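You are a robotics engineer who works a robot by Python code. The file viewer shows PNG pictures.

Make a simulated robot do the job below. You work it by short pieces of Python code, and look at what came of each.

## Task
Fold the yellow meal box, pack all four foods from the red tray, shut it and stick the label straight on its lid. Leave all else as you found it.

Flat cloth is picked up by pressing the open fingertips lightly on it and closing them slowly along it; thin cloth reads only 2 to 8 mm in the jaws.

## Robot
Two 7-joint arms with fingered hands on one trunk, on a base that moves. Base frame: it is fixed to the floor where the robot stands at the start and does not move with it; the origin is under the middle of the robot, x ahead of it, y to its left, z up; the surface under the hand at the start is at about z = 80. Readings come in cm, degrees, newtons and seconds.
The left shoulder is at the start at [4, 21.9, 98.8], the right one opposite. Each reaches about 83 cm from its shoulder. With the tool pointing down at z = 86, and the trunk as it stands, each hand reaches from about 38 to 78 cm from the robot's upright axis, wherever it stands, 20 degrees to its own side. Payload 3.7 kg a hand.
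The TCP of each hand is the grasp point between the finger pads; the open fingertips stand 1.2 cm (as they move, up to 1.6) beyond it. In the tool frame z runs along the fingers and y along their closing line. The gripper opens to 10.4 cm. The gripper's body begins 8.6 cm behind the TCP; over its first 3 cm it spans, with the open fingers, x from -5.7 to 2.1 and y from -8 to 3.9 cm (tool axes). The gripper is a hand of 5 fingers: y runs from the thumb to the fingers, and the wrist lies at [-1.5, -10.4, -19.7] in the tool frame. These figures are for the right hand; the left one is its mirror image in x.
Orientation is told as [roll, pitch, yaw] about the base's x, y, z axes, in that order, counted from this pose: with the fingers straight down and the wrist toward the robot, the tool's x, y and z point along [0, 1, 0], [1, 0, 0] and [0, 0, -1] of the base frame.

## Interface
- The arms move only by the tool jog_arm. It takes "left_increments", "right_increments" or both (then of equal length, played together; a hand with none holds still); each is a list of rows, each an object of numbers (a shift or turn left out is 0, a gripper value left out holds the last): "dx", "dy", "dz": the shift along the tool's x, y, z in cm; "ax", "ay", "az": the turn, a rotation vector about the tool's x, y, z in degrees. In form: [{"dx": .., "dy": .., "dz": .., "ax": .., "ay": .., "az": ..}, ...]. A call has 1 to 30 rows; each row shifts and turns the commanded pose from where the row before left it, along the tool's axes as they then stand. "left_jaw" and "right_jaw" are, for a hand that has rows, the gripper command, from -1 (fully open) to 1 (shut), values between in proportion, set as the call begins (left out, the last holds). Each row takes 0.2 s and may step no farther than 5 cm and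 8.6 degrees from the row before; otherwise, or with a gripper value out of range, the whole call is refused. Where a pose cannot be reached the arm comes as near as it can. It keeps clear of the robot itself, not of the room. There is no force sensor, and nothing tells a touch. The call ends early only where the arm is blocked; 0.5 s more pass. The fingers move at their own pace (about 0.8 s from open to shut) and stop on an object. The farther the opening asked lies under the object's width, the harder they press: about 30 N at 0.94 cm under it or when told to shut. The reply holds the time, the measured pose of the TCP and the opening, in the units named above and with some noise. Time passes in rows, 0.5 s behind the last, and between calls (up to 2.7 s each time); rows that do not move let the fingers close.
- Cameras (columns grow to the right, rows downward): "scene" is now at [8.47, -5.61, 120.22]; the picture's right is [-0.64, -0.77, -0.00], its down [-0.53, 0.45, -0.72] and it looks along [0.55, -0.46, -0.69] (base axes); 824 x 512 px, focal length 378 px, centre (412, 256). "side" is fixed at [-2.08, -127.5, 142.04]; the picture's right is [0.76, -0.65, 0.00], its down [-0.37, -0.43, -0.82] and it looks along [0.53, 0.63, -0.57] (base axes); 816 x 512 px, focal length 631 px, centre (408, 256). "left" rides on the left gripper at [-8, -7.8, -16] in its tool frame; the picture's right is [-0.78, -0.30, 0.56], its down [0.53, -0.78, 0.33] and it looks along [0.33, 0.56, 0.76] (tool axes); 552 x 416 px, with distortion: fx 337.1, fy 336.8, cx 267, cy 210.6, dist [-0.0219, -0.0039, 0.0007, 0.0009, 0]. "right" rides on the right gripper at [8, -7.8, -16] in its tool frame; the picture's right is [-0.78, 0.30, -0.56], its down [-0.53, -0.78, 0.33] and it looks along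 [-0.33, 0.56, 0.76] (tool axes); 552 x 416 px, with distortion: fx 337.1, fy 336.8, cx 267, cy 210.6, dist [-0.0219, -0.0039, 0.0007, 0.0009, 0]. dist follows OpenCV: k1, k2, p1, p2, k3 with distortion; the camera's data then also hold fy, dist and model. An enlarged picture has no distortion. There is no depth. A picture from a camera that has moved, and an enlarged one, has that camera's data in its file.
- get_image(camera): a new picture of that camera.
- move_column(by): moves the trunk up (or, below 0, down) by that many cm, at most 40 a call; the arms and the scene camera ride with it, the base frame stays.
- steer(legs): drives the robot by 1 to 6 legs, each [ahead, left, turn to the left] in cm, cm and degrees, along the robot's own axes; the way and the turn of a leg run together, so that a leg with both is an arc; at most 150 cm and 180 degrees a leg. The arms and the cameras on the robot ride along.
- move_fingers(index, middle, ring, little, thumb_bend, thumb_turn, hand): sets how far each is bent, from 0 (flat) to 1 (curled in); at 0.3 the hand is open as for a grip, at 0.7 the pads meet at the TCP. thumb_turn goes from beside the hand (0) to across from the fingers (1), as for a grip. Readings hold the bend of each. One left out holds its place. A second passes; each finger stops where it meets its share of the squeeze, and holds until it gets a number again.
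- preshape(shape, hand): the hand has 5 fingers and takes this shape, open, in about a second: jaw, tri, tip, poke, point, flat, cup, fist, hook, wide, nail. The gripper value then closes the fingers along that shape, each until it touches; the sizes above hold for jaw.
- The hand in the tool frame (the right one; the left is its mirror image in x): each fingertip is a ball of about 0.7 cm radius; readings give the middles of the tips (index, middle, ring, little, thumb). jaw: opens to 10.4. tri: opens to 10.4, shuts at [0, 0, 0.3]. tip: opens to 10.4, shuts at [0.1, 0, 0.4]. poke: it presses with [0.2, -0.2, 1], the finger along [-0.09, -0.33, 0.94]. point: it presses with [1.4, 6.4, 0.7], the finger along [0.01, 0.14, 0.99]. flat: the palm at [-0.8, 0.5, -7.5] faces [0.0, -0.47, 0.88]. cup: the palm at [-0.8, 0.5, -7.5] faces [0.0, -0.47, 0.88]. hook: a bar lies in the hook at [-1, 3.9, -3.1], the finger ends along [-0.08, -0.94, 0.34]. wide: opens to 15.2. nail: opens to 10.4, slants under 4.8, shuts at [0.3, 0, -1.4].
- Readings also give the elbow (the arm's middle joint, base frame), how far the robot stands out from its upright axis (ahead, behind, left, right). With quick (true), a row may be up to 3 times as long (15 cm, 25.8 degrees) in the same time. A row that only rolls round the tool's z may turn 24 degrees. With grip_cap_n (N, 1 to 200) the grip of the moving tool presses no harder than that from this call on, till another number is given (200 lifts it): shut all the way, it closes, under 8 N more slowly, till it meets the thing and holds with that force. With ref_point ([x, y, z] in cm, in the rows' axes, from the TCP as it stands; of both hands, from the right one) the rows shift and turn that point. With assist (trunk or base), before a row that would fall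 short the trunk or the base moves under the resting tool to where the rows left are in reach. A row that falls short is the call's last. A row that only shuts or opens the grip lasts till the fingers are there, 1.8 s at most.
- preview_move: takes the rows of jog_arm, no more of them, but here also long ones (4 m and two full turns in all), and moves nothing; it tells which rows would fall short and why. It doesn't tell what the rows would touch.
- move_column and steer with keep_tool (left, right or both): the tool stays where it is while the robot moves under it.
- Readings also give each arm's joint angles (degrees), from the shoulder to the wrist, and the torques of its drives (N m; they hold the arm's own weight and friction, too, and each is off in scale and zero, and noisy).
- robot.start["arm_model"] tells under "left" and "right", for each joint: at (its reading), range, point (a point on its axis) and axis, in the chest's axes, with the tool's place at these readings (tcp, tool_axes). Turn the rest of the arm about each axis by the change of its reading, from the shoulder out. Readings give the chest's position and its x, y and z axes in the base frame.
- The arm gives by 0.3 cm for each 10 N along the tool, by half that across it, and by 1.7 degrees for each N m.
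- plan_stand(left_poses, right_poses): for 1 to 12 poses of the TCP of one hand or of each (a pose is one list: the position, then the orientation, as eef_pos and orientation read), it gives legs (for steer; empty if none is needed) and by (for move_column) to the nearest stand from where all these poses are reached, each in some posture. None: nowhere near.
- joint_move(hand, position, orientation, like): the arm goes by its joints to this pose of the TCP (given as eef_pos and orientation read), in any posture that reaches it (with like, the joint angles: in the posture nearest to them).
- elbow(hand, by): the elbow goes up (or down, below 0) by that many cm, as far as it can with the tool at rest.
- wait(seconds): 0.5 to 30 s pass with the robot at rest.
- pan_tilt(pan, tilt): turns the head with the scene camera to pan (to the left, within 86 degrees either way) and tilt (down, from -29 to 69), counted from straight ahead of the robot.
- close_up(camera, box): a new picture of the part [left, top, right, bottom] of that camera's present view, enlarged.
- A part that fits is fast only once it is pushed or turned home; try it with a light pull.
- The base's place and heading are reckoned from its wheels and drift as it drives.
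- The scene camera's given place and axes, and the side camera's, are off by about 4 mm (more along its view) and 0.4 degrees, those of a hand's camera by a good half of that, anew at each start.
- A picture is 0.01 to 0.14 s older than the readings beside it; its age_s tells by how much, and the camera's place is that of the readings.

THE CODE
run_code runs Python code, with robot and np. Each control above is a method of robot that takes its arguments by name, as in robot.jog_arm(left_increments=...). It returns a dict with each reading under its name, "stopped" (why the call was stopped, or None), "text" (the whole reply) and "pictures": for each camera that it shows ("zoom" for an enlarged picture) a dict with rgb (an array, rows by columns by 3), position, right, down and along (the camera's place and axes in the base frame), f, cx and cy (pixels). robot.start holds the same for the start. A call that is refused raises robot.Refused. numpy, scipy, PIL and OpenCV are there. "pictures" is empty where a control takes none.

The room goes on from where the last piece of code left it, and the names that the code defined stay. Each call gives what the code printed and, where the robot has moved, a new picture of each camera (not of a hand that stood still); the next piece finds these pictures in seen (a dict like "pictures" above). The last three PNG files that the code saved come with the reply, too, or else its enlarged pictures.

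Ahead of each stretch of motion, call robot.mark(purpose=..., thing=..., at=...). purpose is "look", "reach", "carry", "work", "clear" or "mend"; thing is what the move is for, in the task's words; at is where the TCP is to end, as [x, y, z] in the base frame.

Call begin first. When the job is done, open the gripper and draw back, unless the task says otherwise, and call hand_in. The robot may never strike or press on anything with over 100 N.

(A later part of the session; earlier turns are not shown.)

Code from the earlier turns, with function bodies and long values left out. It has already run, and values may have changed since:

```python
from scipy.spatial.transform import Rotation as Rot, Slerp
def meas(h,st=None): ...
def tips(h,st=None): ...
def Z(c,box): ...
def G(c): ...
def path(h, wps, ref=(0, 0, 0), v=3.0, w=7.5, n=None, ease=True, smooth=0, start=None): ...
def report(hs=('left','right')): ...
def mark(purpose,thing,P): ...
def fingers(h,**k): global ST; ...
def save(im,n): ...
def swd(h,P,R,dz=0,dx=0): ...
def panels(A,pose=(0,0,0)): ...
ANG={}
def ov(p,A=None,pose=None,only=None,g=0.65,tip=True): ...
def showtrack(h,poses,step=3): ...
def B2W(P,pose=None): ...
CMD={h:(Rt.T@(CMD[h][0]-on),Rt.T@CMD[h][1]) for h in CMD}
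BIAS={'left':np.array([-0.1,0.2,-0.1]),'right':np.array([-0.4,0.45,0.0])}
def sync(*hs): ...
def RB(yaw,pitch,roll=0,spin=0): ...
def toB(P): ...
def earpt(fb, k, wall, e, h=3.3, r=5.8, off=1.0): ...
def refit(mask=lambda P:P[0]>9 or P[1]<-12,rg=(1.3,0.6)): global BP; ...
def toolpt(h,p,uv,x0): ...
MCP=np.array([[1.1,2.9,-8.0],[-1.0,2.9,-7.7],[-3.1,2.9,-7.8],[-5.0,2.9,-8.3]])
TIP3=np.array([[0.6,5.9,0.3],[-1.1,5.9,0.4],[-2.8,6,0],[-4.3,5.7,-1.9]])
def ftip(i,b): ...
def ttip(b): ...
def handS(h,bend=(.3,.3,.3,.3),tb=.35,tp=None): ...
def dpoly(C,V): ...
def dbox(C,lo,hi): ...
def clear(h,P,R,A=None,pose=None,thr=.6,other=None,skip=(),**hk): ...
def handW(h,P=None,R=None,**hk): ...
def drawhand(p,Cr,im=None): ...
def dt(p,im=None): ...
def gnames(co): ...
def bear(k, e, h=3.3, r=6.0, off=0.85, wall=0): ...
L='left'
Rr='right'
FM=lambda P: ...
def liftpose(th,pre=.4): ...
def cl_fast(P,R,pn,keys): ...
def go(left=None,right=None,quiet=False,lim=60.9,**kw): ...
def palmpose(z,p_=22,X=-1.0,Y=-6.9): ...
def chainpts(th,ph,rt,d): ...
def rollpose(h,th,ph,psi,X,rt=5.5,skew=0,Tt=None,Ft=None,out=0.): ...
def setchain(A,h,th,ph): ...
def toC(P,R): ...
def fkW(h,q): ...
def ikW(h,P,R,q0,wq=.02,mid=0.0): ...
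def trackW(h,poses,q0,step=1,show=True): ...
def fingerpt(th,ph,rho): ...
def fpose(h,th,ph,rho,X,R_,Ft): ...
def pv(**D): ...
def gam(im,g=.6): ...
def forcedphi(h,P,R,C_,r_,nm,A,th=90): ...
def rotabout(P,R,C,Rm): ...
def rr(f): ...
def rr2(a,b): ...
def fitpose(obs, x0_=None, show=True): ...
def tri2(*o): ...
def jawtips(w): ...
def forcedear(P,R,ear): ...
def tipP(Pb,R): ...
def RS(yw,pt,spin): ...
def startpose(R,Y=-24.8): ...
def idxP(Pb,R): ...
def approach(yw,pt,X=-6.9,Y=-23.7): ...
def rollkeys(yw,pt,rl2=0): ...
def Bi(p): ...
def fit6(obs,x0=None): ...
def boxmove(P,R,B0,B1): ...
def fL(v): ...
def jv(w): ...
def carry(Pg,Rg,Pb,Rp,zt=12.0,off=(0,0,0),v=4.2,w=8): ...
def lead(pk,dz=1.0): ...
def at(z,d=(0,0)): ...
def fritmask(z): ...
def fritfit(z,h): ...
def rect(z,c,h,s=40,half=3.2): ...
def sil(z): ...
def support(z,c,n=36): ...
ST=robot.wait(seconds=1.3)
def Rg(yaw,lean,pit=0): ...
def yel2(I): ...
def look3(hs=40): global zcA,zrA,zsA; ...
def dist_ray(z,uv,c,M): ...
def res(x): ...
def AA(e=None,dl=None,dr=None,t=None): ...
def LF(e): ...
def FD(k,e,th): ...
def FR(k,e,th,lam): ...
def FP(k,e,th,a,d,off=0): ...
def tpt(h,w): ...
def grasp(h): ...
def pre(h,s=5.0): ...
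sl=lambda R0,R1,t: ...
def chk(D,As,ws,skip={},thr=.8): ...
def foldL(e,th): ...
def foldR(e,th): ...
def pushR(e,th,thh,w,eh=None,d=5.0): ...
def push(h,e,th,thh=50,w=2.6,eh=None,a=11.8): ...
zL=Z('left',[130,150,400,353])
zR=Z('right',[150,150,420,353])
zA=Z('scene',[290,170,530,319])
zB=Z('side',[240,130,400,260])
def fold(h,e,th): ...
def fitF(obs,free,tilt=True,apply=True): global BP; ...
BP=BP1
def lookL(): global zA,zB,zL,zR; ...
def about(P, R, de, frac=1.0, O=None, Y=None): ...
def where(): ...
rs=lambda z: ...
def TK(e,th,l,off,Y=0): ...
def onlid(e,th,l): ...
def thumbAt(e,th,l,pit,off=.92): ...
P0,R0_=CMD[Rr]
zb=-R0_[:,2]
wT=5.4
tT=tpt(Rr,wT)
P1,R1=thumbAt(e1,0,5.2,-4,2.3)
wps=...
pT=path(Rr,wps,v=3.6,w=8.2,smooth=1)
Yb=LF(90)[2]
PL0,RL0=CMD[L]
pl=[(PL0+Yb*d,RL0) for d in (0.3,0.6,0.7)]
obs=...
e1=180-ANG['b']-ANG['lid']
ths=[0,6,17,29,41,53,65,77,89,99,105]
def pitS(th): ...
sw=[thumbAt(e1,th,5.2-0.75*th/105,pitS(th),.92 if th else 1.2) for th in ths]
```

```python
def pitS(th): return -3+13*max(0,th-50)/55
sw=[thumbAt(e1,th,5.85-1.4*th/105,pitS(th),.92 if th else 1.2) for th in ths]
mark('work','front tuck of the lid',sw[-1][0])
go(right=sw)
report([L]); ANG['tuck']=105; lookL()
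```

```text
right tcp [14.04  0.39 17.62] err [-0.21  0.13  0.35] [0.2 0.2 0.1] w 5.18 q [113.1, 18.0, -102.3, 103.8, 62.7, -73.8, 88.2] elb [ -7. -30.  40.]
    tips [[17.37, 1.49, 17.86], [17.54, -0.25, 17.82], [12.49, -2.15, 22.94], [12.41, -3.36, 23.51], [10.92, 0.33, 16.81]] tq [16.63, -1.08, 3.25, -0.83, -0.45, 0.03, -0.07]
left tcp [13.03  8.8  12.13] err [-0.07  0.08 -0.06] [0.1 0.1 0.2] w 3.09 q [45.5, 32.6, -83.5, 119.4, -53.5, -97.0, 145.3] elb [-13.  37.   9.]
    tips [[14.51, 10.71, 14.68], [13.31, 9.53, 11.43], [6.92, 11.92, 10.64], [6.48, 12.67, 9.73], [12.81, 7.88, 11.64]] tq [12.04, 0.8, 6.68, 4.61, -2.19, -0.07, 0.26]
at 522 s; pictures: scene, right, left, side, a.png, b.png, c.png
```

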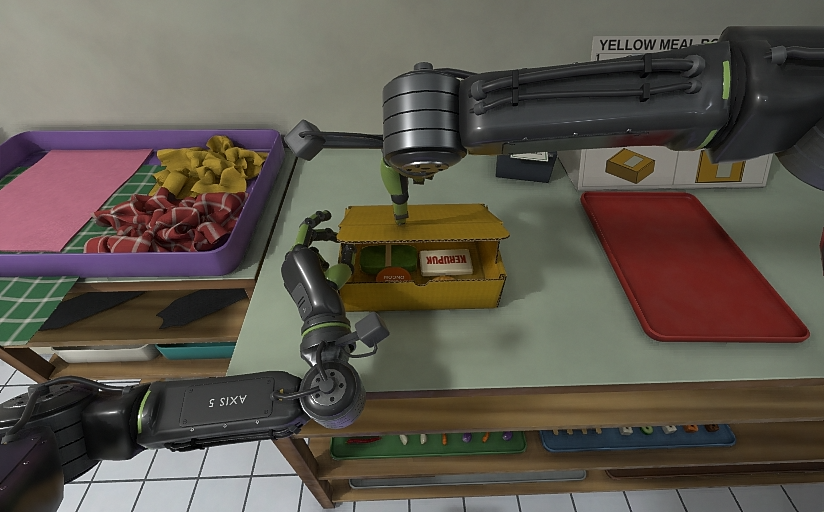

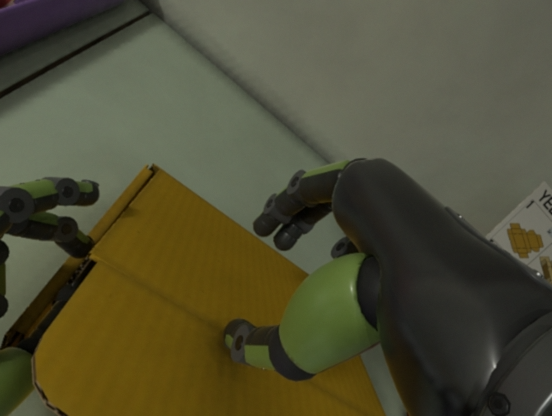

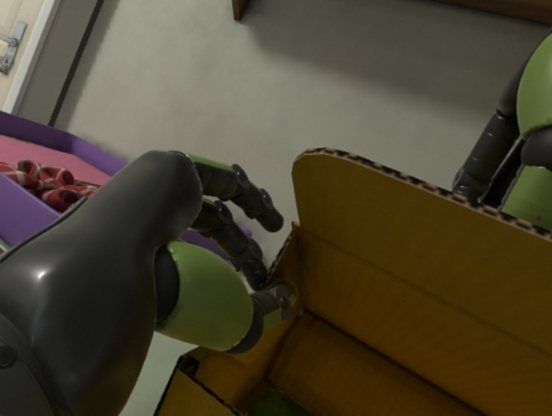

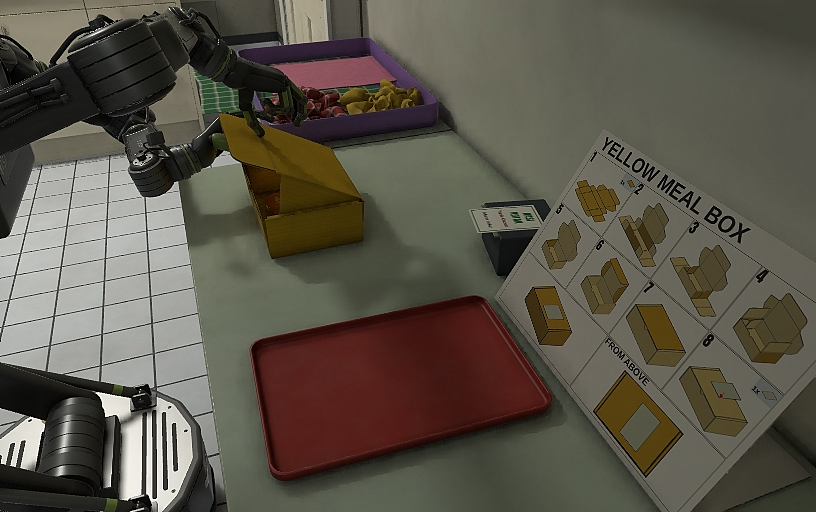

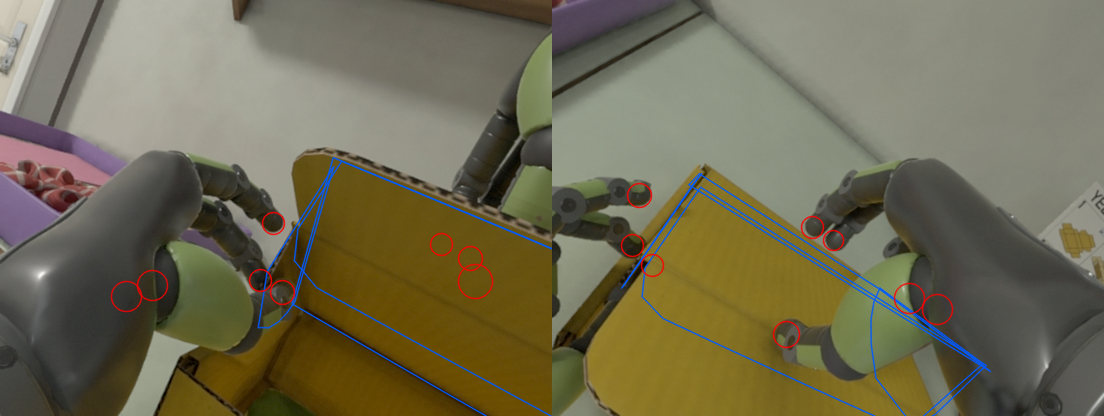

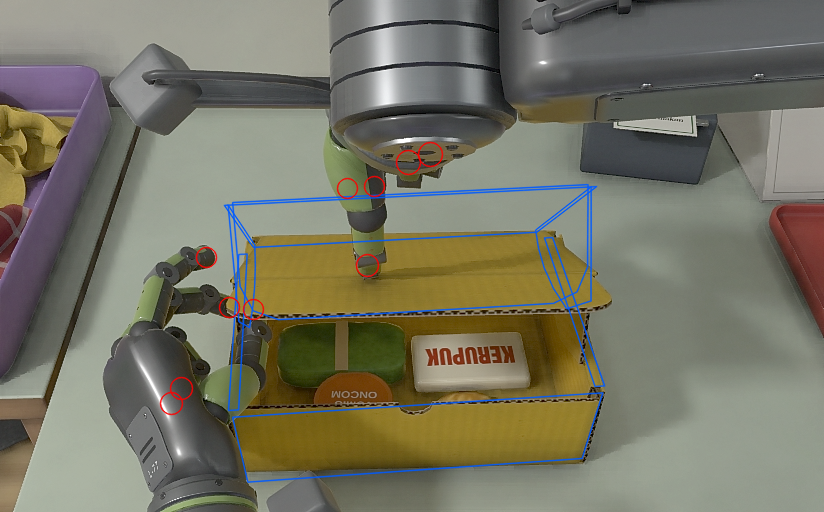

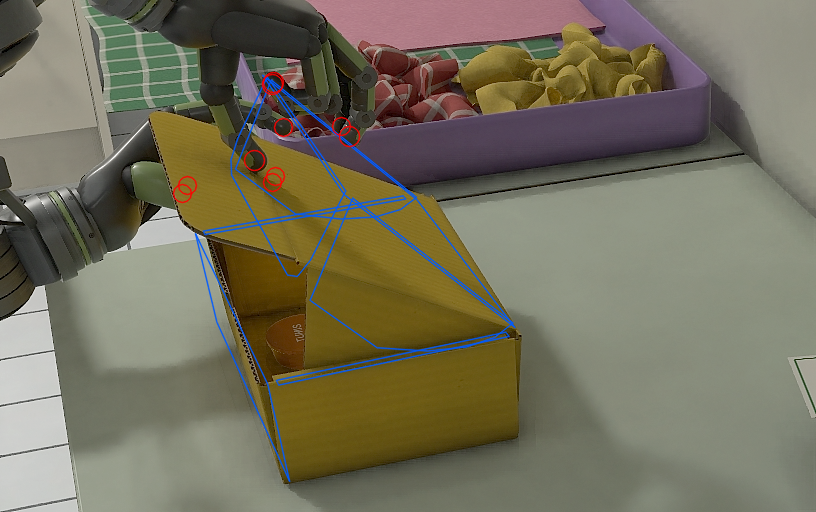

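```python
zC=Z('scene',[325,190,525,314]); zD=Z('side',[205,100,385,265])
save(gam(zC['rgb']),'b.png'); save(gam(zD['rgb']),'c.png')
```

```text
at 522 s; pictures: b.png, c.png
```

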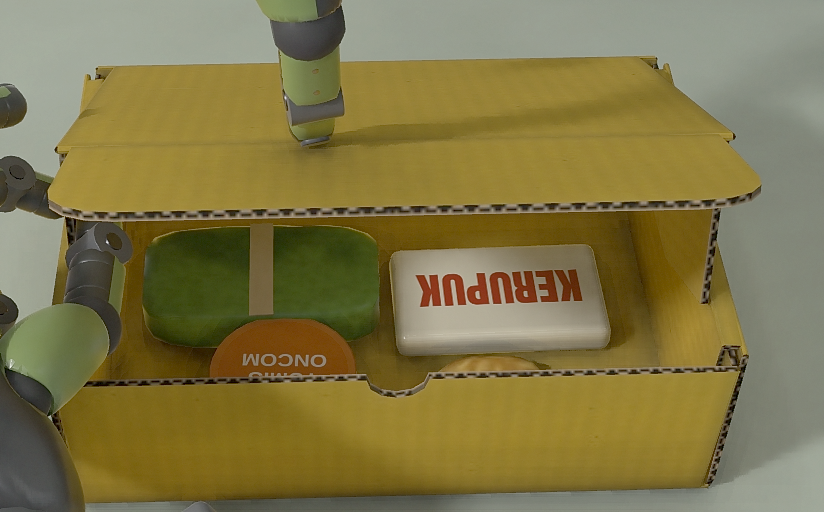

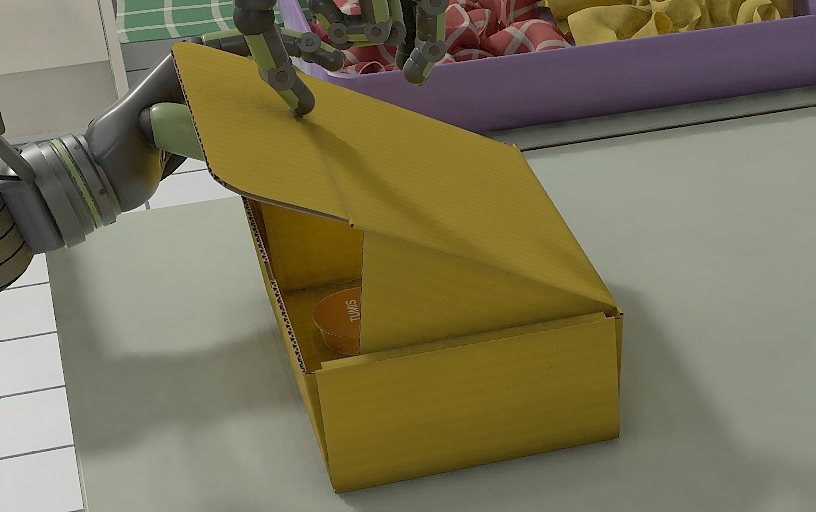

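```python
import inspect
print(ANG, BP)
a=G('scene'); b=G('side')
save(a,'a.png') if False else None
```

```text
{'f': 86.5, 'fl': 90, 'fr': 90, 'bl': 90, 'b': 85.5, 'lid': np.float64(46.757568167145834), 'br': 90, 'dr': np.float64(88.35322206685075), 'sl': 90, 'ol': 90, 'il': 90, 'sr': 90, 'or': 90, 'ir': 90, 'dl': np.float64(89.66734340812674), 'tuck': 105} [15.92 -2.44  3.13]
at 522 s; pictures: none, as the robot has not moved
```

```python
zC=Z('scene',[260,100,580,330]); zD=Z('side',[220,70,420,270])
zL=G('left'); zR=G('right')
save(np.hstack([zL['rgb'],zR['rgb']]),'a.png'); save(zC['rgb'],'b.png'); save(zD['rgb'],'c.png')
print(zC['rgb'].shape,zD['rgb'].shape)
```

```text
(512, 824, 3) (512, 816, 3)
at 522 s; pictures: a.png, b.png, c.png
```

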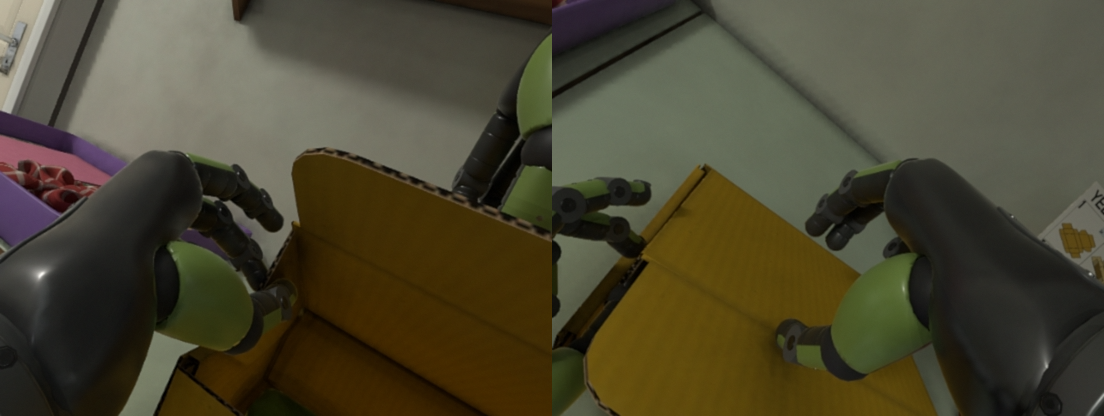

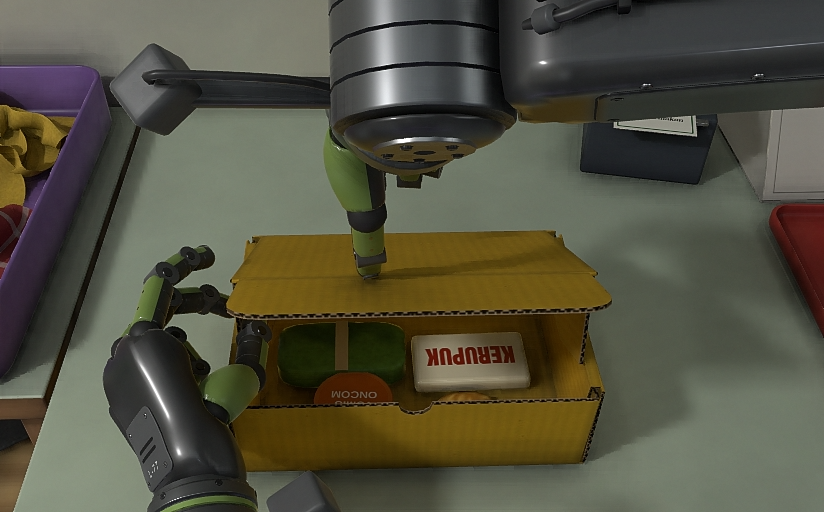

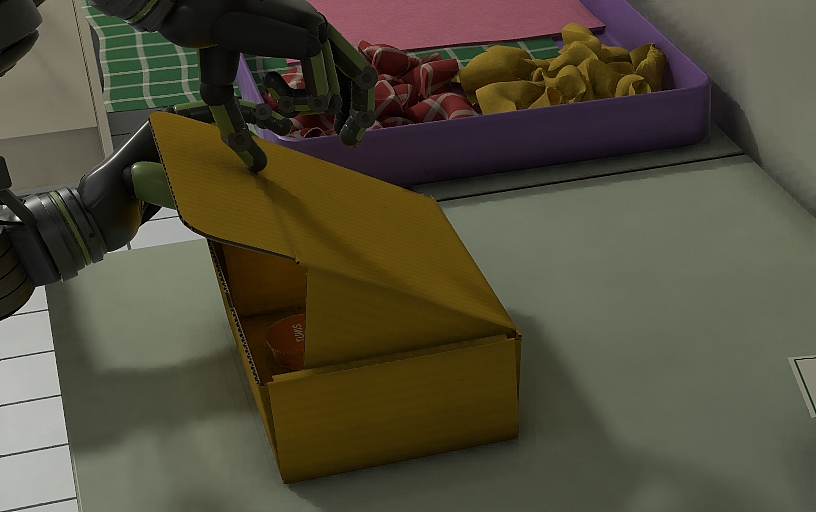

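```python
obs=[(zC,(597,272),'lid',1),(zC,(555,231),'lid',0),(zC,(258,236),'lid',3),(zC,(233,281),'lid',2),(zC,(585,461),'box',(-8.3,-12.35,0)),(zC,(400,314),'tuck',(3,4)),(zC,(550,310),'tuck',(3,4)),
(zD,(284,483),'box',(-8.33,-12.45,0)),(zD,(518,437),'box',(8.33,-12.45,0)),(zD,(519,334),'sr',2),(zD,(302,262),'lid',1),(zD,(165,170),'tuck',(3,4)),(zD,(155,133),'tuck',(3,4)),(zD,(306,366),'dr',(5,6))]
ANG['lid']=67;ANG['tuck']=5
x=fitF(obs,['lid','tuck','dr'],tilt=True,apply=False)
x=fitF(obs,['lid','tuck','dr'],tilt=False,apply=True)
on=('lid','dl','dr','tuck','f','ol','or','base','sr')
save(ov(zC,only=on),'b.png'); save(ov(zD,only=on),'c.png'); save(np.hstack([ov(zL,only=on[:4]),ov(zR,only=on[:4])]),'a.png')
report()
```

```text
pose [16.4  -2.66  0.16  0.26  0.    0.79] {'lid': 66.7, 'tuck': 3.6, 'dr': 86.1} res [0.06 0.75 0.38 0.08 0.02 0.03 0.   0.09 0.22 0.18 0.09 0.04 0.1  0.  ]
pose [16.51 -2.61  0.18  0.   -0.    0.  ] {'lid': 65.5, 'tuck': 4.1, 'dr': 86.2} res [0.01 0.82 0.37 0.11 0.16 0.01 0.01 0.21 0.33 0.25 0.07 0.07 0.07 0.  ]
left tcp [13.03  8.8  12.13] err [-0.07  0.08 -0.06] [0.1 0.1 0.2] w 3.09 q [45.5, 32.6, -83.5, 119.4, -53.5, -97.0, 145.3] elb [-13.  37.   9.]
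    tips [[14.51, 10.71, 14.68], [13.31, 9.53, 11.43], [6.92, 11.92, 10.64], [6.48, 12.67, 9.73], [12.81, 7.88, 11.64]] tq [12.04, 0.8, 6.68, 4.61, -2.19, -0.07, 0.26]
right tcp [14.04  0.39 17.62] err [-0.21  0.13  0.35] [0.2 0.2 0.1] w 5.18 q [113.1, 18.0, -102.3, 103.8, 62.7, -73.8, 88.2] elb [ -7. -30.  40.]
    tips [[17.37, 1.49, 17.86], [17.54, -0.25, 17.82], [12.49, -2.15, 22.94], [12.41, -3.36, 23.51], [10.92, 0.33, 16.81]] tq [16.63, -1.08, 3.25, -0.83, -0.45, 0.03, -0.07]
at 522 s; pictures: b.png, c.png, a.png
```

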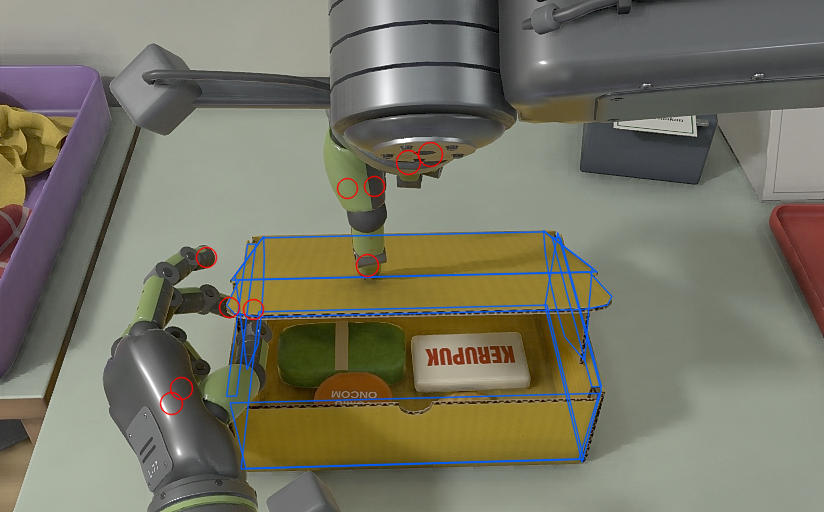

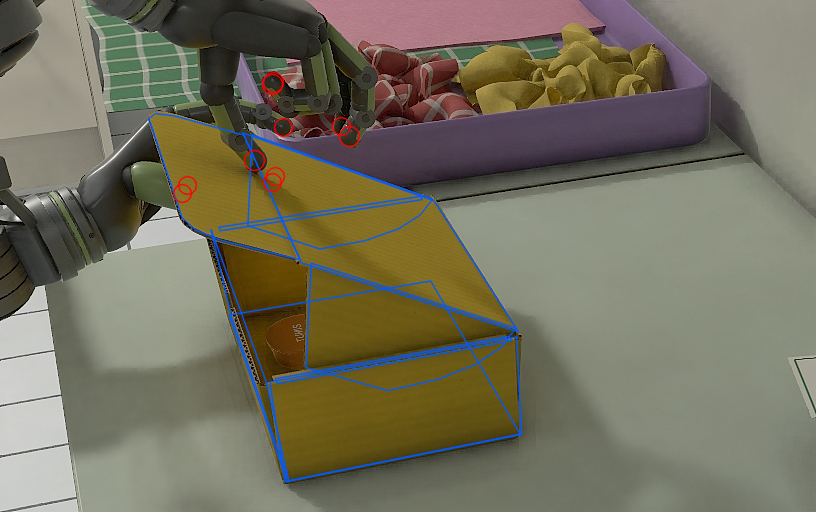

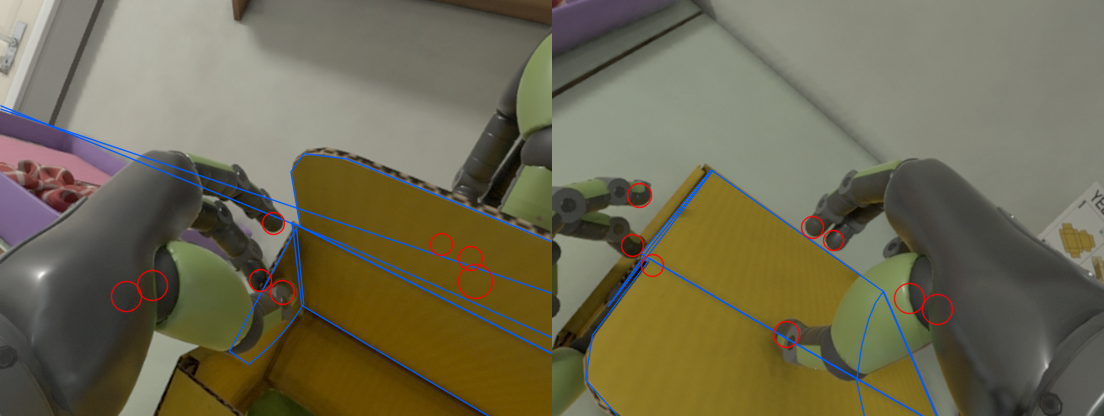

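```python
e0=180-ANG['b']-ANG['lid']; print(e0)
O,u,Yb,m=LF(e0); print(toB(O),u,m)
tR=tips(Rr)[4]; print('thumb in lid frame',((tR-O)@np.c_[u,Yb,m]).round(2))
print(toB(panels(ANG,BP)['f'][1]),toB(panels(ANG,BP)['b'][1]))
print(ST['right_fingertips'],ST['left_fingertips'],ST['right_bend'],ST['left_bend'])
print(TIP3,MCP, ttip(.3), [ftip(0,b).round(1) for b in (0.1,.15,.2,.3,.4,.5,.6,.7)])
sync(L)
Pl,Rl=meas(L)
# left end pose: shut pinch behind the hinge
def lstop(gap,Y=5.5,z=7.2,yaw=-50,pit=15,e=34):
    R=RB(yaw,pit); tp=tpt(L,0.1)
    for X in np.arange(14,8,-.02):
        P=B2W([X,Y,z])-R@tp[4]
        c=clear(L,P,R,AA(5),tp=tp,thr=gap)
        if c: break
    return P,R,X,c
for yaw,pit in [(-50,15),(-45,20),(-40,15),(-55,20)]:
    P,R,X,c=lstop(.05,yaw=yaw,pit=pit); print(yaw,pit,round(X,2),c,clear(L,P,R,AA(36,t=100),tp=tpt(L,.1),thr=1.5),round(swd(L,P,R),1))
```

```text
28.98636449365408
[ 8.81 -0.    7.92] [-0.87 -0.    0.48] [-0.48 -0.   -0.87]
thumb in lid frame [16.9   2.96 -0.8 ]
[ -8.53 -12.05   7.9 ] [  8.67 -12.05   7.9 ]
[[0.91, 3.37, 0.34], [-0.84, 3.44, 0.39], [-2.43, -0.76, -5.54], [-3.64, -0.81, -6.13], [0.11, -3.22, 0.27]] [[-1.01, 3.34, 0.41], [1.0, 0.29, 0.13], [2.56, -0.51, -6.51], [3.7, -0.56, -7.04], [-0.11, -1.05, 0.17]] [0.49, 0.49, 0.95, 0.96, 0.51, 1.0] [0.49, 0.72, 1.0, 1.0, 0.63, 1.0]
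[[ 0.6  5.9  0.3]
 [-1.1  5.9  0.4]
 [-2.8  6.   0. ]
 [-4.3  5.7 -1.9]] [[ 1.1  2.9 -8. ]
 [-1.   2.9 -7.7]
 [-3.1  2.9 -7.8]
 [-5.   2.9 -8.3]] [ 0.   -6.57 -0.11] [array([ 0.6,  9.3, -1.9]), array([ 0.6,  8.6, -1.2]), array([ 0.6,  7.7, -0.6]), array([0.6, 5.9, 0.3]), array([0.6, 4.6, 0.7]), array([0.6, 3.3, 0.8]), array([0.6, 2. , 0.8]), array([0.6, 0.7, 0.5])]
-50 15 10.32 {'lid:thumb': 0.03} {'b:index': 1.16, 'b:indextip': 1.12, 'b:thumb1': 0.09, 'b:thumb': 0.09, 'b:thumbtip': 0.86, 'lid:index': 1.13, 'lid:indextip': 1.06, 'lid:thumb1': 0.13, 'lid:thumb': 0.08, 'lid:thumbtip': 0.86} 52.5
-45 20 10.56 {'b:thumb1': 0.05, 'b:thumb': 0.05} {'b:index': 1.48, 'b:indextip': 1.48, 'b:thumb1': 0.05, 'b:thumb': 0.05, 'b:thumbtip': 1.1, 'lid:index': 1.46, 'lid:indextip': 1.41, 'lid:thumb1': 0.08, 'lid:thumb': 0.08, 'lid:thumbtip': 1.09, 'lid:cam': 1.48, 'tuck:cam': 1.47} 50.9
-40 15 10.42 {'lid:thumb': 0.04} {'b:thumb1': 0.06, 'b:thumb': 0.06, 'b:thumbtip': 0.96, 'lid:indextip': 1.46, 'lid:thumb1': 0.11, 'lid:thumb': 0.09, 'lid:thumbtip': 0.95} 51.0
-55 20 10.38 {'b:thumb1': 0.04, 'b:thumb': 0.04, 'lid:thumb1': 0.05, 'lid:thumb': 0.05} {'b:index': 1.05, 'b:indextip': 1.0, 'b:thumb1': 0.04, 'b:thumb': 0.04, 'b:thumbtip': 0.92, 'lid:index': 1.04, 'lid:indextip': 0.94, 'lid:thumb1': 0.07, 'lid:thumb': 0.07, 'lid:thumbtip': 0.92, 'lid:cam': 1.44, 'tuck:cam': 1.42} 52.7
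at 522 s; pictures: none, as the robot has not moved
```

```python
PS,RS,X,c=lstop(.05,Y=4.5,z=7.0,yaw=-62,pit=14); print(X,c,clear(L,PS,RS,AA(36,t=100),tp=tpt(L,.1),thr=2))
sync(Rr)
Pr,Rr0=meas(Rr)
wl=[(Pl+[-1.4,.7,-.1],Rl),(Pl+[-2.2,3.0,0],Rl),(Pl+[-1.6,6.5,.8],sl(Rl,RS,.05)),(np.array([17,16.5,15.5]),sl(Rl,RS,.4)),(np.array([25,10,14.5]),sl(Rl,RS,.8)),(PS+[1.6,1,3.5],RS),(PS+[1.2,0,0],RS)]
pl=path(L,wl,v=3,w=7.5,smooth=1)
pl=[CMD[L]]+pl
n=len(pl); print(n)
tT=np.array(ST['right_fingertips'])
def rpose(e,a,pit,Y=2.5,off=.82,tp=None):
    O,u,Yb,m=LF(e); R=RB(0,pit); return O+a*u+Y*Yb-off*m-R@(tT if tp is None else tp)[4],R
k0=5; ss=np.r_[np.zeros(k0),(1-np.cos(np.linspace(0,np.pi,n-k0+1)[1:]))/2]
es=e0+(7-e0)*ss
pr=[rpose(e,16.9+.6*s,10+18*s,Y=2.96-.4*s,off=.8) for e,s in zip(es,ss)]
print(pr[0][0]-Pr)
chk({L:pl,Rr:pr},[AA(e-1) for e in es],{L:3.0,Rr:5.2},thr=.9)
print(pv(left=pl,right=pr)); showtrack(L,pl); showtrack(Rr,pr,6)
```

```text
10.26000000000008 {'lid:thumb': 0.04} {'b:index': 0.69, 'b:indextip': 0.72, 'b:thumb1': 0.07, 'b:thumb': 0.07, 'b:thumbtip': 0.82, 'lid:index': 0.66, 'lid:indextip': 0.7, 'lid:thumb1': 0.09, 'lid:thumb': 0.09, 'lid:thumbtip': 0.89}
21
[-0.   -0.16  0.01]
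0 left {'lid:index': 0.86, 'lid:indextip': 0.45, 'dl:indextip': 0.57, 'dl:thumb1': 0.5, 'dl:thumb': 0.48, 'dl:thumbtip': 0.69} other 7.4
0 right {'lid:thumbtip': 0.7, 'tuck:thumb': 0.8, 'tuck:thumbtip': 0.38} other 7.4
1 left {'dl:thumb1': 0.74, 'dl:thumb': -0.34, 'dl:thumbtip': -0.44} other 8.4
1 right {'lid:thumbtip': 0.7, 'tuck:thumb': 0.8, 'tuck:thumbtip': 0.38} other 8.4
2 right {'lid:thumbtip': 0.7, 'tuck:thumb': 0.8, 'tuck:thumbtip': 0.38} other 10.1
3 right {'lid:thumbtip': 0.7, 'tuck:thumb': 0.8, 'tuck:thumbtip': 0.38} other 12.0
4 right {'lid:thumbtip': 0.7, 'tuck:thumb': 0.8, 'tuck:thumbtip': 0.38} other 13.1
5 right {'lid:thumbtip': 0.71, 'tuck:thumb': 0.8, 'tuck:thumbtip': 0.38} other 12.9
6 right {'lid:thumbtip': 0.72, 'tuck:thumb': 0.8, 'tuck:thumbtip': 0.38} other 11.9
7 right {'lid:thumbtip': 0.74, 'tuck:thumb': 0.81, 'tuck:thumbtip': 0.38} other 10.9
8 right {'lid:thumbtip': 0.76, 'tuck:thumb': 0.81, 'tuck:thumbtip': 0.39} other 9.8
9 right {'lid:thumbtip': 0.8, 'tuck:thumb': 0.82, 'tuck:thumbtip': 0.39} other 8.8
10 right {'lid:thumbtip': 0.84, 'tuck:thumb': 0.83, 'tuck:thumbtip': 0.4} other 7.7
11 right {'lid:thumbtip': 0.88, 'tuck:thumb': 0.84, 'tuck:thumbtip': 0.4} other 7.0
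12 right {'tuck:thumb': 0.85, 'tuck:thumbtip': 0.41} other 6.8
13 right {'tuck:thumb': 0.85, 'tuck:thumbtip': 0.41} other 7.3
14 right {'tuck:thumb': 0.86, 'tuck:thumbtip': 0.42} other 8.4
15 right {'tuck:thumb': 0.87, 'tuck:thumbtip': 0.43} other 9.9
16 right {'tuck:thumb': 0.88, 'tuck:thumbtip': 0.43} other 10.6
17 right {'tuck:thumb': 0.88, 'tuck:thumbtip': 0.43} other 8.9
18 right {'tuck:thumb': 0.89, 'tuck:thumbtip': 0.44} other 7.7
19 right {'tuck:thumb': 0.89, 'tuck:thumbtip': 0.44} other 6.4
20 left {'b:thumb1': 0.56, 'b:thumb': 0.56, 'lid:thumb1': 0.48, 'lid:thumb': 0.48} other 5.3
20 right {'tuck:thumb': 0.89, 'tuck:thumbtip': 0.44} other 5.3
21 every row is in reach
0 [ 46.  32. -84. 119. -54. -97. 145.] elb [-13.  37.   8.] wr [-9.  8.  8.] e 0.0 swd 34.4
3 [ 46.  47. -84. 128. -52. -91. 147.] elb [-16.  44.  12.] wr [-11.  15.   9.] e 0.0 swd 30.3
6 [ 56.  62. -85. 129. -42. -64. 145.] elb [-18.  49.  19.] wr [-7. 23. 13.] e 0.0 swd 30.2
9 [ 70.  67. -87. 121. -30. -33. 134.] elb [-19.  51.  23.] wr [-1. 28. 18.] e 0.0 swd 33.8
12 [  93.   59. -105.  106.   -8.  -10.  113.] elb [-14.  48.  28.] wr [ 6. 28. 22.] e 0.0 swd 40.1
15 [ 111.   40. -127.   85.   -0.   12.  112.] elb [-9. 41. 36.] wr [14. 25. 26.] e 0.0 swd 47.7
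18 [ 108.   16. -134.   57.   -3.   34.  114.] elb [-3. 29. 36.] wr [22. 17. 27.] e 0.0 swd 55.6
20 [ 103.   13. -133.   53.   -3.   33.  113.] elb [-2. 27. 34.] wr [23. 15. 24.] e 0.0 swd 56.4
0 [ 113.   17. -103.  104.   63.  -76.   91.] elb [ -6. -30.  40.] wr [ 0. -1. 35.] e 0.0 swd 40.8
6 [ 113.   17. -103.  105.   62.  -76.   92.] elb [ -6. -30.  40.] wr [-0. -1. 35.] e 0.0 swd 40.4
12 [ 112.   17. -107.  115.   48.  -80.  105.] elb [ -6. -30.  39.] wr [-4. -2. 31.] e 0.0 swd 36.3
18 [ 109.   15. -113.  121.   35.  -88.  116.] elb [ -5. -28.  37.] wr [-7. -2. 26.] e 0.0 swd 33.5
20 [ 109.   15. -113.  122.   33.  -88.  117.] elb [ -5. -28.  37.] wr [-8. -2. 25.] e 0.0 swd 33.3
at 522 s; pictures: scene, side
```

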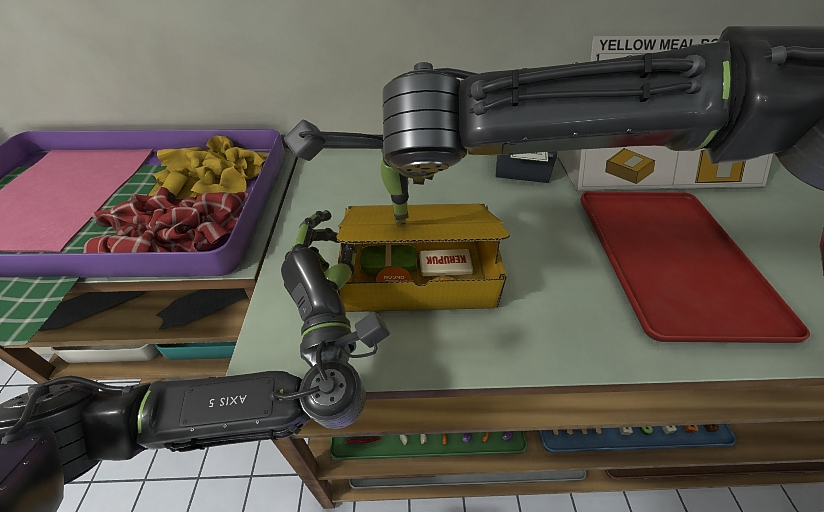

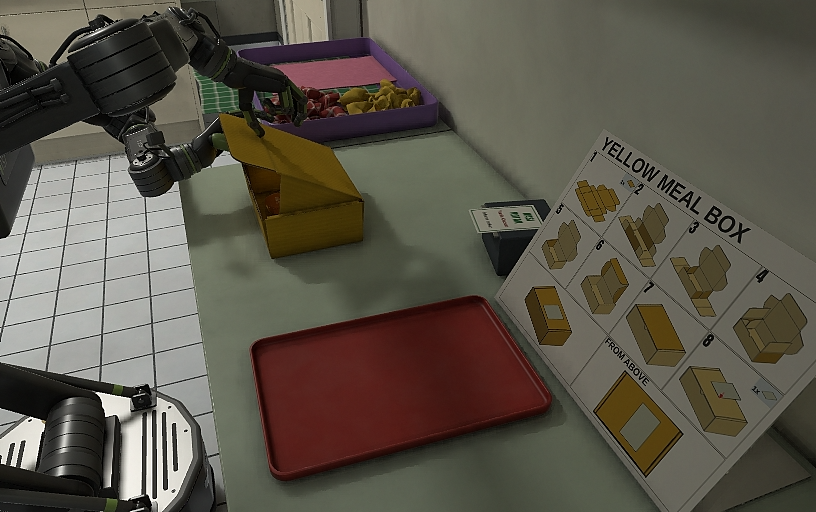

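```python
CMD[Rr]=(Pr-np.array([-.21,.13,.35]),Rot.from_rotvec(-np.radians([.2,.2,.1])).as_matrix()@Rr0); BIAS[Rr]=np.array([-.25,.2,.08])
CMD[L]=(Pl-np.array([-.07,.08,-.06]),Rot.from_rotvec(-np.radians([.1,.1,.2])).as_matrix()@Rl); BIAS[L]=np.array([-.1,.1,0])
P0=CMD[L][0]
head=[CMD[L],(P0+[-1.0,.3,0],Rl),(P0+[-2.4,1.2,0],Rl)]
wl=[(P0+[-2.9,3.4,.1],Rl),(P0+[-1.8,6.8,1],sl(Rl,RS,.05)),(np.array([17,16.5,15.5]),sl(Rl,RS,.4)),(np.array([25,10,14.5]),sl(Rl,RS,.8)),(PS+[2,1,3.5],RS),(PS+[1.6,0,0]-BIAS[L],RS)]
pl=head+path(L,wl,v=3,w=7.5,smooth=1,start=head[-1])
n=len(pl); k0=6; ss=np.r_[np.zeros(k0),(1-np.cos(np.linspace(0,np.pi,n-k0+1)[1:]))/2]
es=e0+(7-e0)*ss
pr=[rpose(e,16.9+.6*s,10+18*s,Y=2.96-.6*s,off=.8) for e,s in zip(es,ss)]
pr=[(p-BIAS[Rr],r) for p,r in pr]
print(n,pr[0][0]-CMD[Rr][0])
chk({L:pl,Rr:pr},[AA(e-.5) for e in es],{L:3.0,Rr:5.2},skip={Rr:('lid','tuck')},thr=.7)
print(pv(left=pl,right=pr))
```

```text
22 [ 0.04 -0.23  0.28]
0 left {'lid:indextip': 0.46, 'dl:indextip': 0.58, 'dl:thumb1': 0.49, 'dl:thumb': 0.45, 'dl:thumbtip': 0.67} other 7.3
1 left {'dl:thumb': 0.31, 'dl:thumbtip': 0.37} other 7.7
2 left {'dl:thumbtip': 0.24} other 8.5
22 every row is in reach
at 522 s; pictures: scene, side
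```

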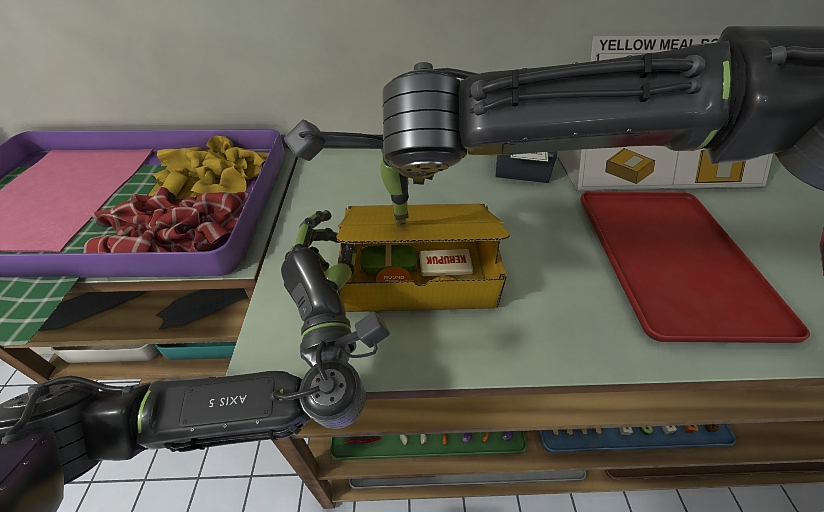

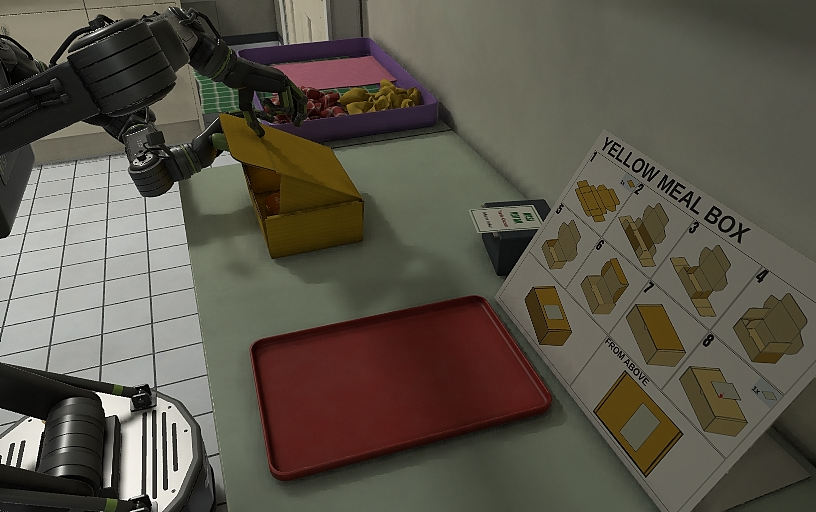

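```python
PS3=PS+RS@(tpt(L,.1)[4]-tpt(L,3)[4])+[0,.6,0]
wl[-2]=(PS3+[2,1,3.5],RS); wl[-1]=(PS3+[1.2,0,0]-BIAS[L],RS); wl[-3]=(np.array([25.5,9.5,14.5]),sl(Rl,RS,.8))
pl=head+path(L,wl,v=3,w=7.5,smooth=1,start=head[-1])
n=len(pl); ss=np.r_[np.zeros(k0),(1-np.cos(np.linspace(0,np.pi,n-k0+1)[1:]))/2]; es=e0+(7-e0)*ss
pr=[rpose(e,16.9+.6*s,10+18*s,Y=2.96-.6*s,off=.8) for e,s in zip(es,ss)]
d0=CMD[Rr][0]-(pr[0][0]-BIAS[Rr]); pr=[(p-BIAS[Rr]+d0*(1-s),r) for (p,r),s in zip(pr,ss)]
chk({L:pl,Rr:pr},[AA(e-.5) for e in es],{L:3.0,Rr:5.2},skip={Rr:('lid','tuck')},thr=.7)
s_=pv(left=pl,right=pr); print(s_)
assert 'every row' in s_
mark('work','lid of the yellow meal box',pr[-1][0])
go(left=pl,right=pr,left_jaw=jv(3.0),grip_cap_n=40)
zC=Z('scene',[260,100,580,330]); zD=Z('side',[220,110,420,270])
save(ov(zC,AA(7),only=on),'b.png'); save(ov(zD,AA(7),only=on),'c.png')
```

```text
0 left {'lid:indextip': 0.46, 'dl:indextip': 0.58, 'dl:thumb1': 0.49, 'dl:thumb': 0.45, 'dl:thumbtip': 0.67} other 7.0
1 left {'dl:thumb': 0.31, 'dl:thumbtip': 0.37} other 7.3
2 left {'dl:thumbtip': 0.24} other 8.1
22 every row is in reach
left tcp [28.48  1.2   9.23] err [-0.57  0.65  1.41] [-6.2  1.8 -3.8] w 2.69 q [98.2, 14.9, -122.2, 45.0, -7.1, 43.2, 111.2] elb [-2. 28. 31.]
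    tips [[28.58, -1.96, 9.86], [29.69, 1.09, 9.29], [30.17, 4.79, 15.02], [31.15, 5.47, 15.42], [26.82, 2.84, 8.31]] tq [9.73, -6.77, 0.74, 0.47, -2.11, -3.34, -0.58]
right tcp [11.23 -1.14 13.07] err [ 0.22 -0.56  0.56] [-1.2 -0.7 -0.2] w 6.19 q [110.3, 15.4, -113.8, 121.7, 34.0, -87.5, 115.3] elb [ -5. -29.  38.]
    tips [[14.35, -0.21, 14.37], [14.43, -1.96, 14.4], [7.9, -3.47, 17.62], [7.57, -4.67, 18.13], [8.13, -1.85, 11.0]] tq [14.37, -7.51, 6.87, 3.72, -0.55, 3.68, 1.32]
at 527 s; pictures: scene, right, left, side, b.png, c.png
```

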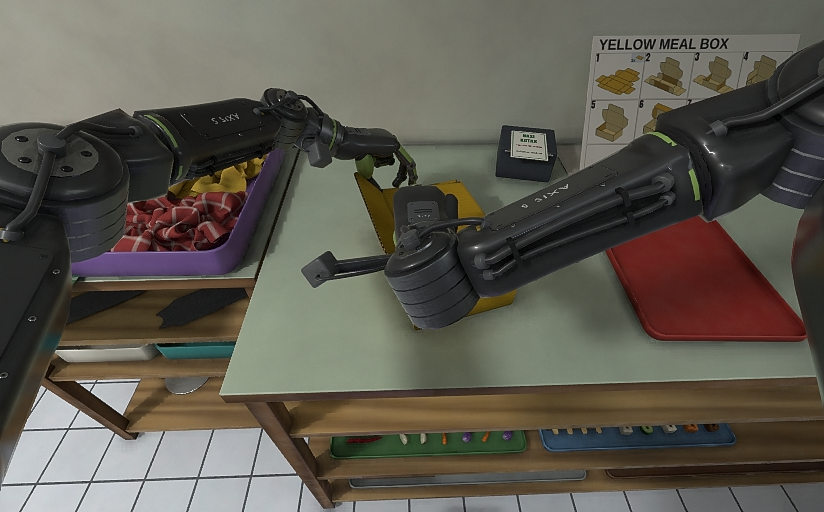

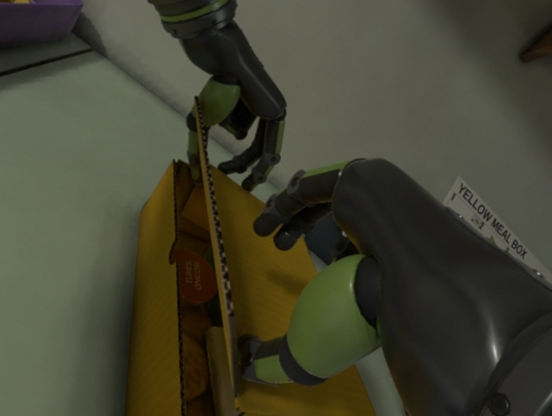

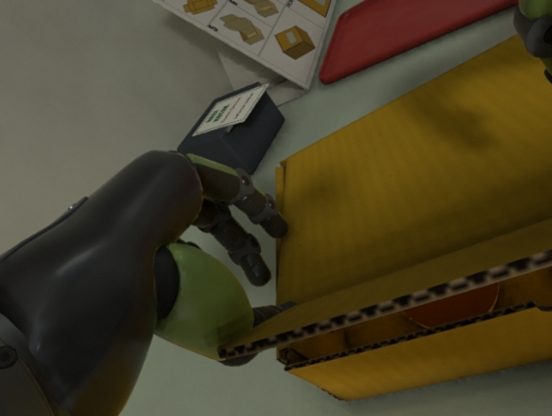

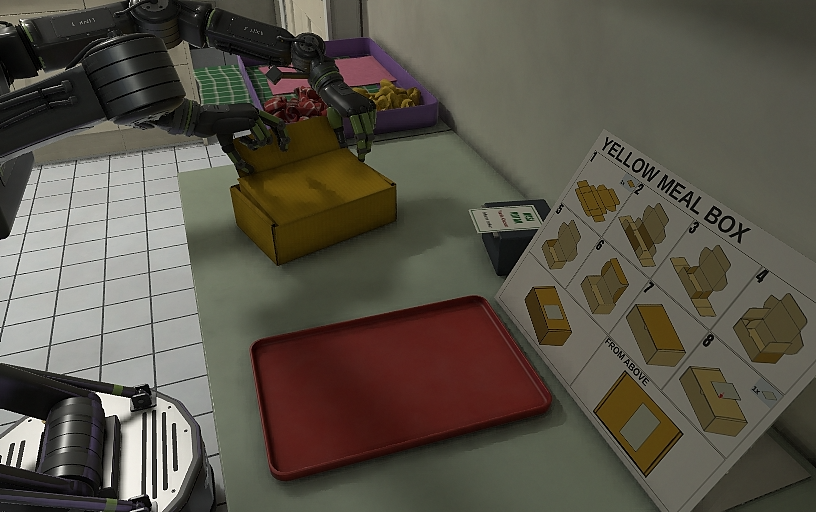

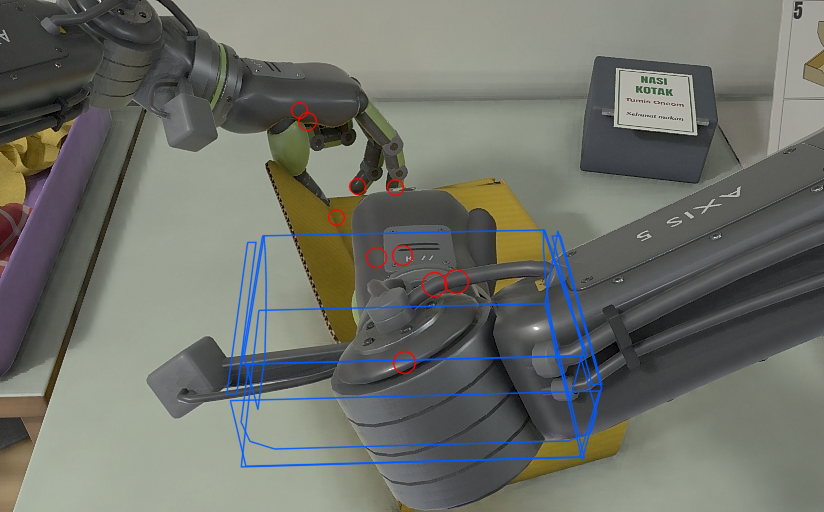

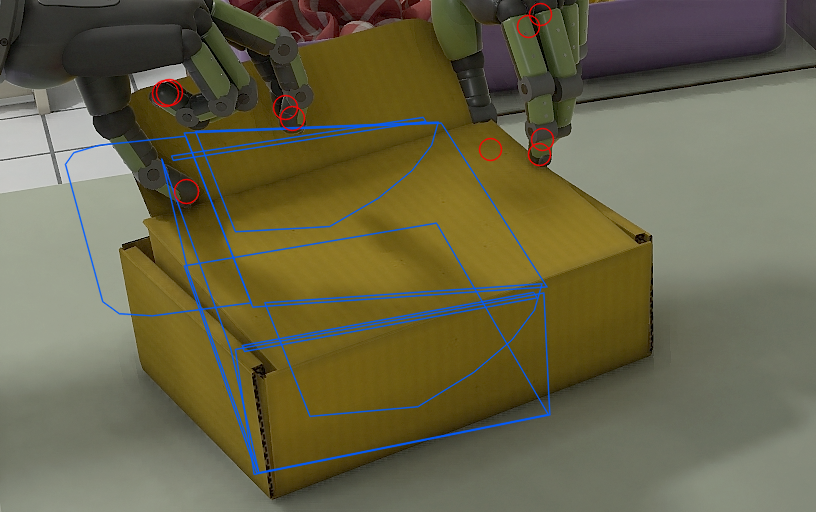

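```python
zL=G('left'); zR=G('right')
zR2=Z('right',[120,60,320,240]); zL2=Z('left',[150,200,400,400]); zD2=Z('side',[300,100,400,180])
save(gam(zR2['rgb']),'a.png'); save(gam(zL2['rgb']),'b.png'); save(gam(zD2['rgb']),'c.png')
print(ST['left_bend'],ST['right_bend'],ST['left_fingertips'],ST['right_fingertips'])
```

```text
[0.53, 0.71, 1.0, 1.0, 0.59, 1.0] [0.49, 0.49, 0.95, 0.96, 0.41, 1.0] [[-1.25, 2.94, 0.43], [1.05, 0.61, 0.06], [2.56, -0.51, -6.51], [3.7, -0.56, -7.04], [-0.77, -2.38, 0.23]] [[0.91, 3.37, 0.34], [-0.84, 3.44, 0.39], [-2.43, -0.76, -5.54], [-3.64, -0.81, -6.13], [-0.67, -3.72, 0.34]]
at 527 s; pictures: a.png, b.png, c.png
```

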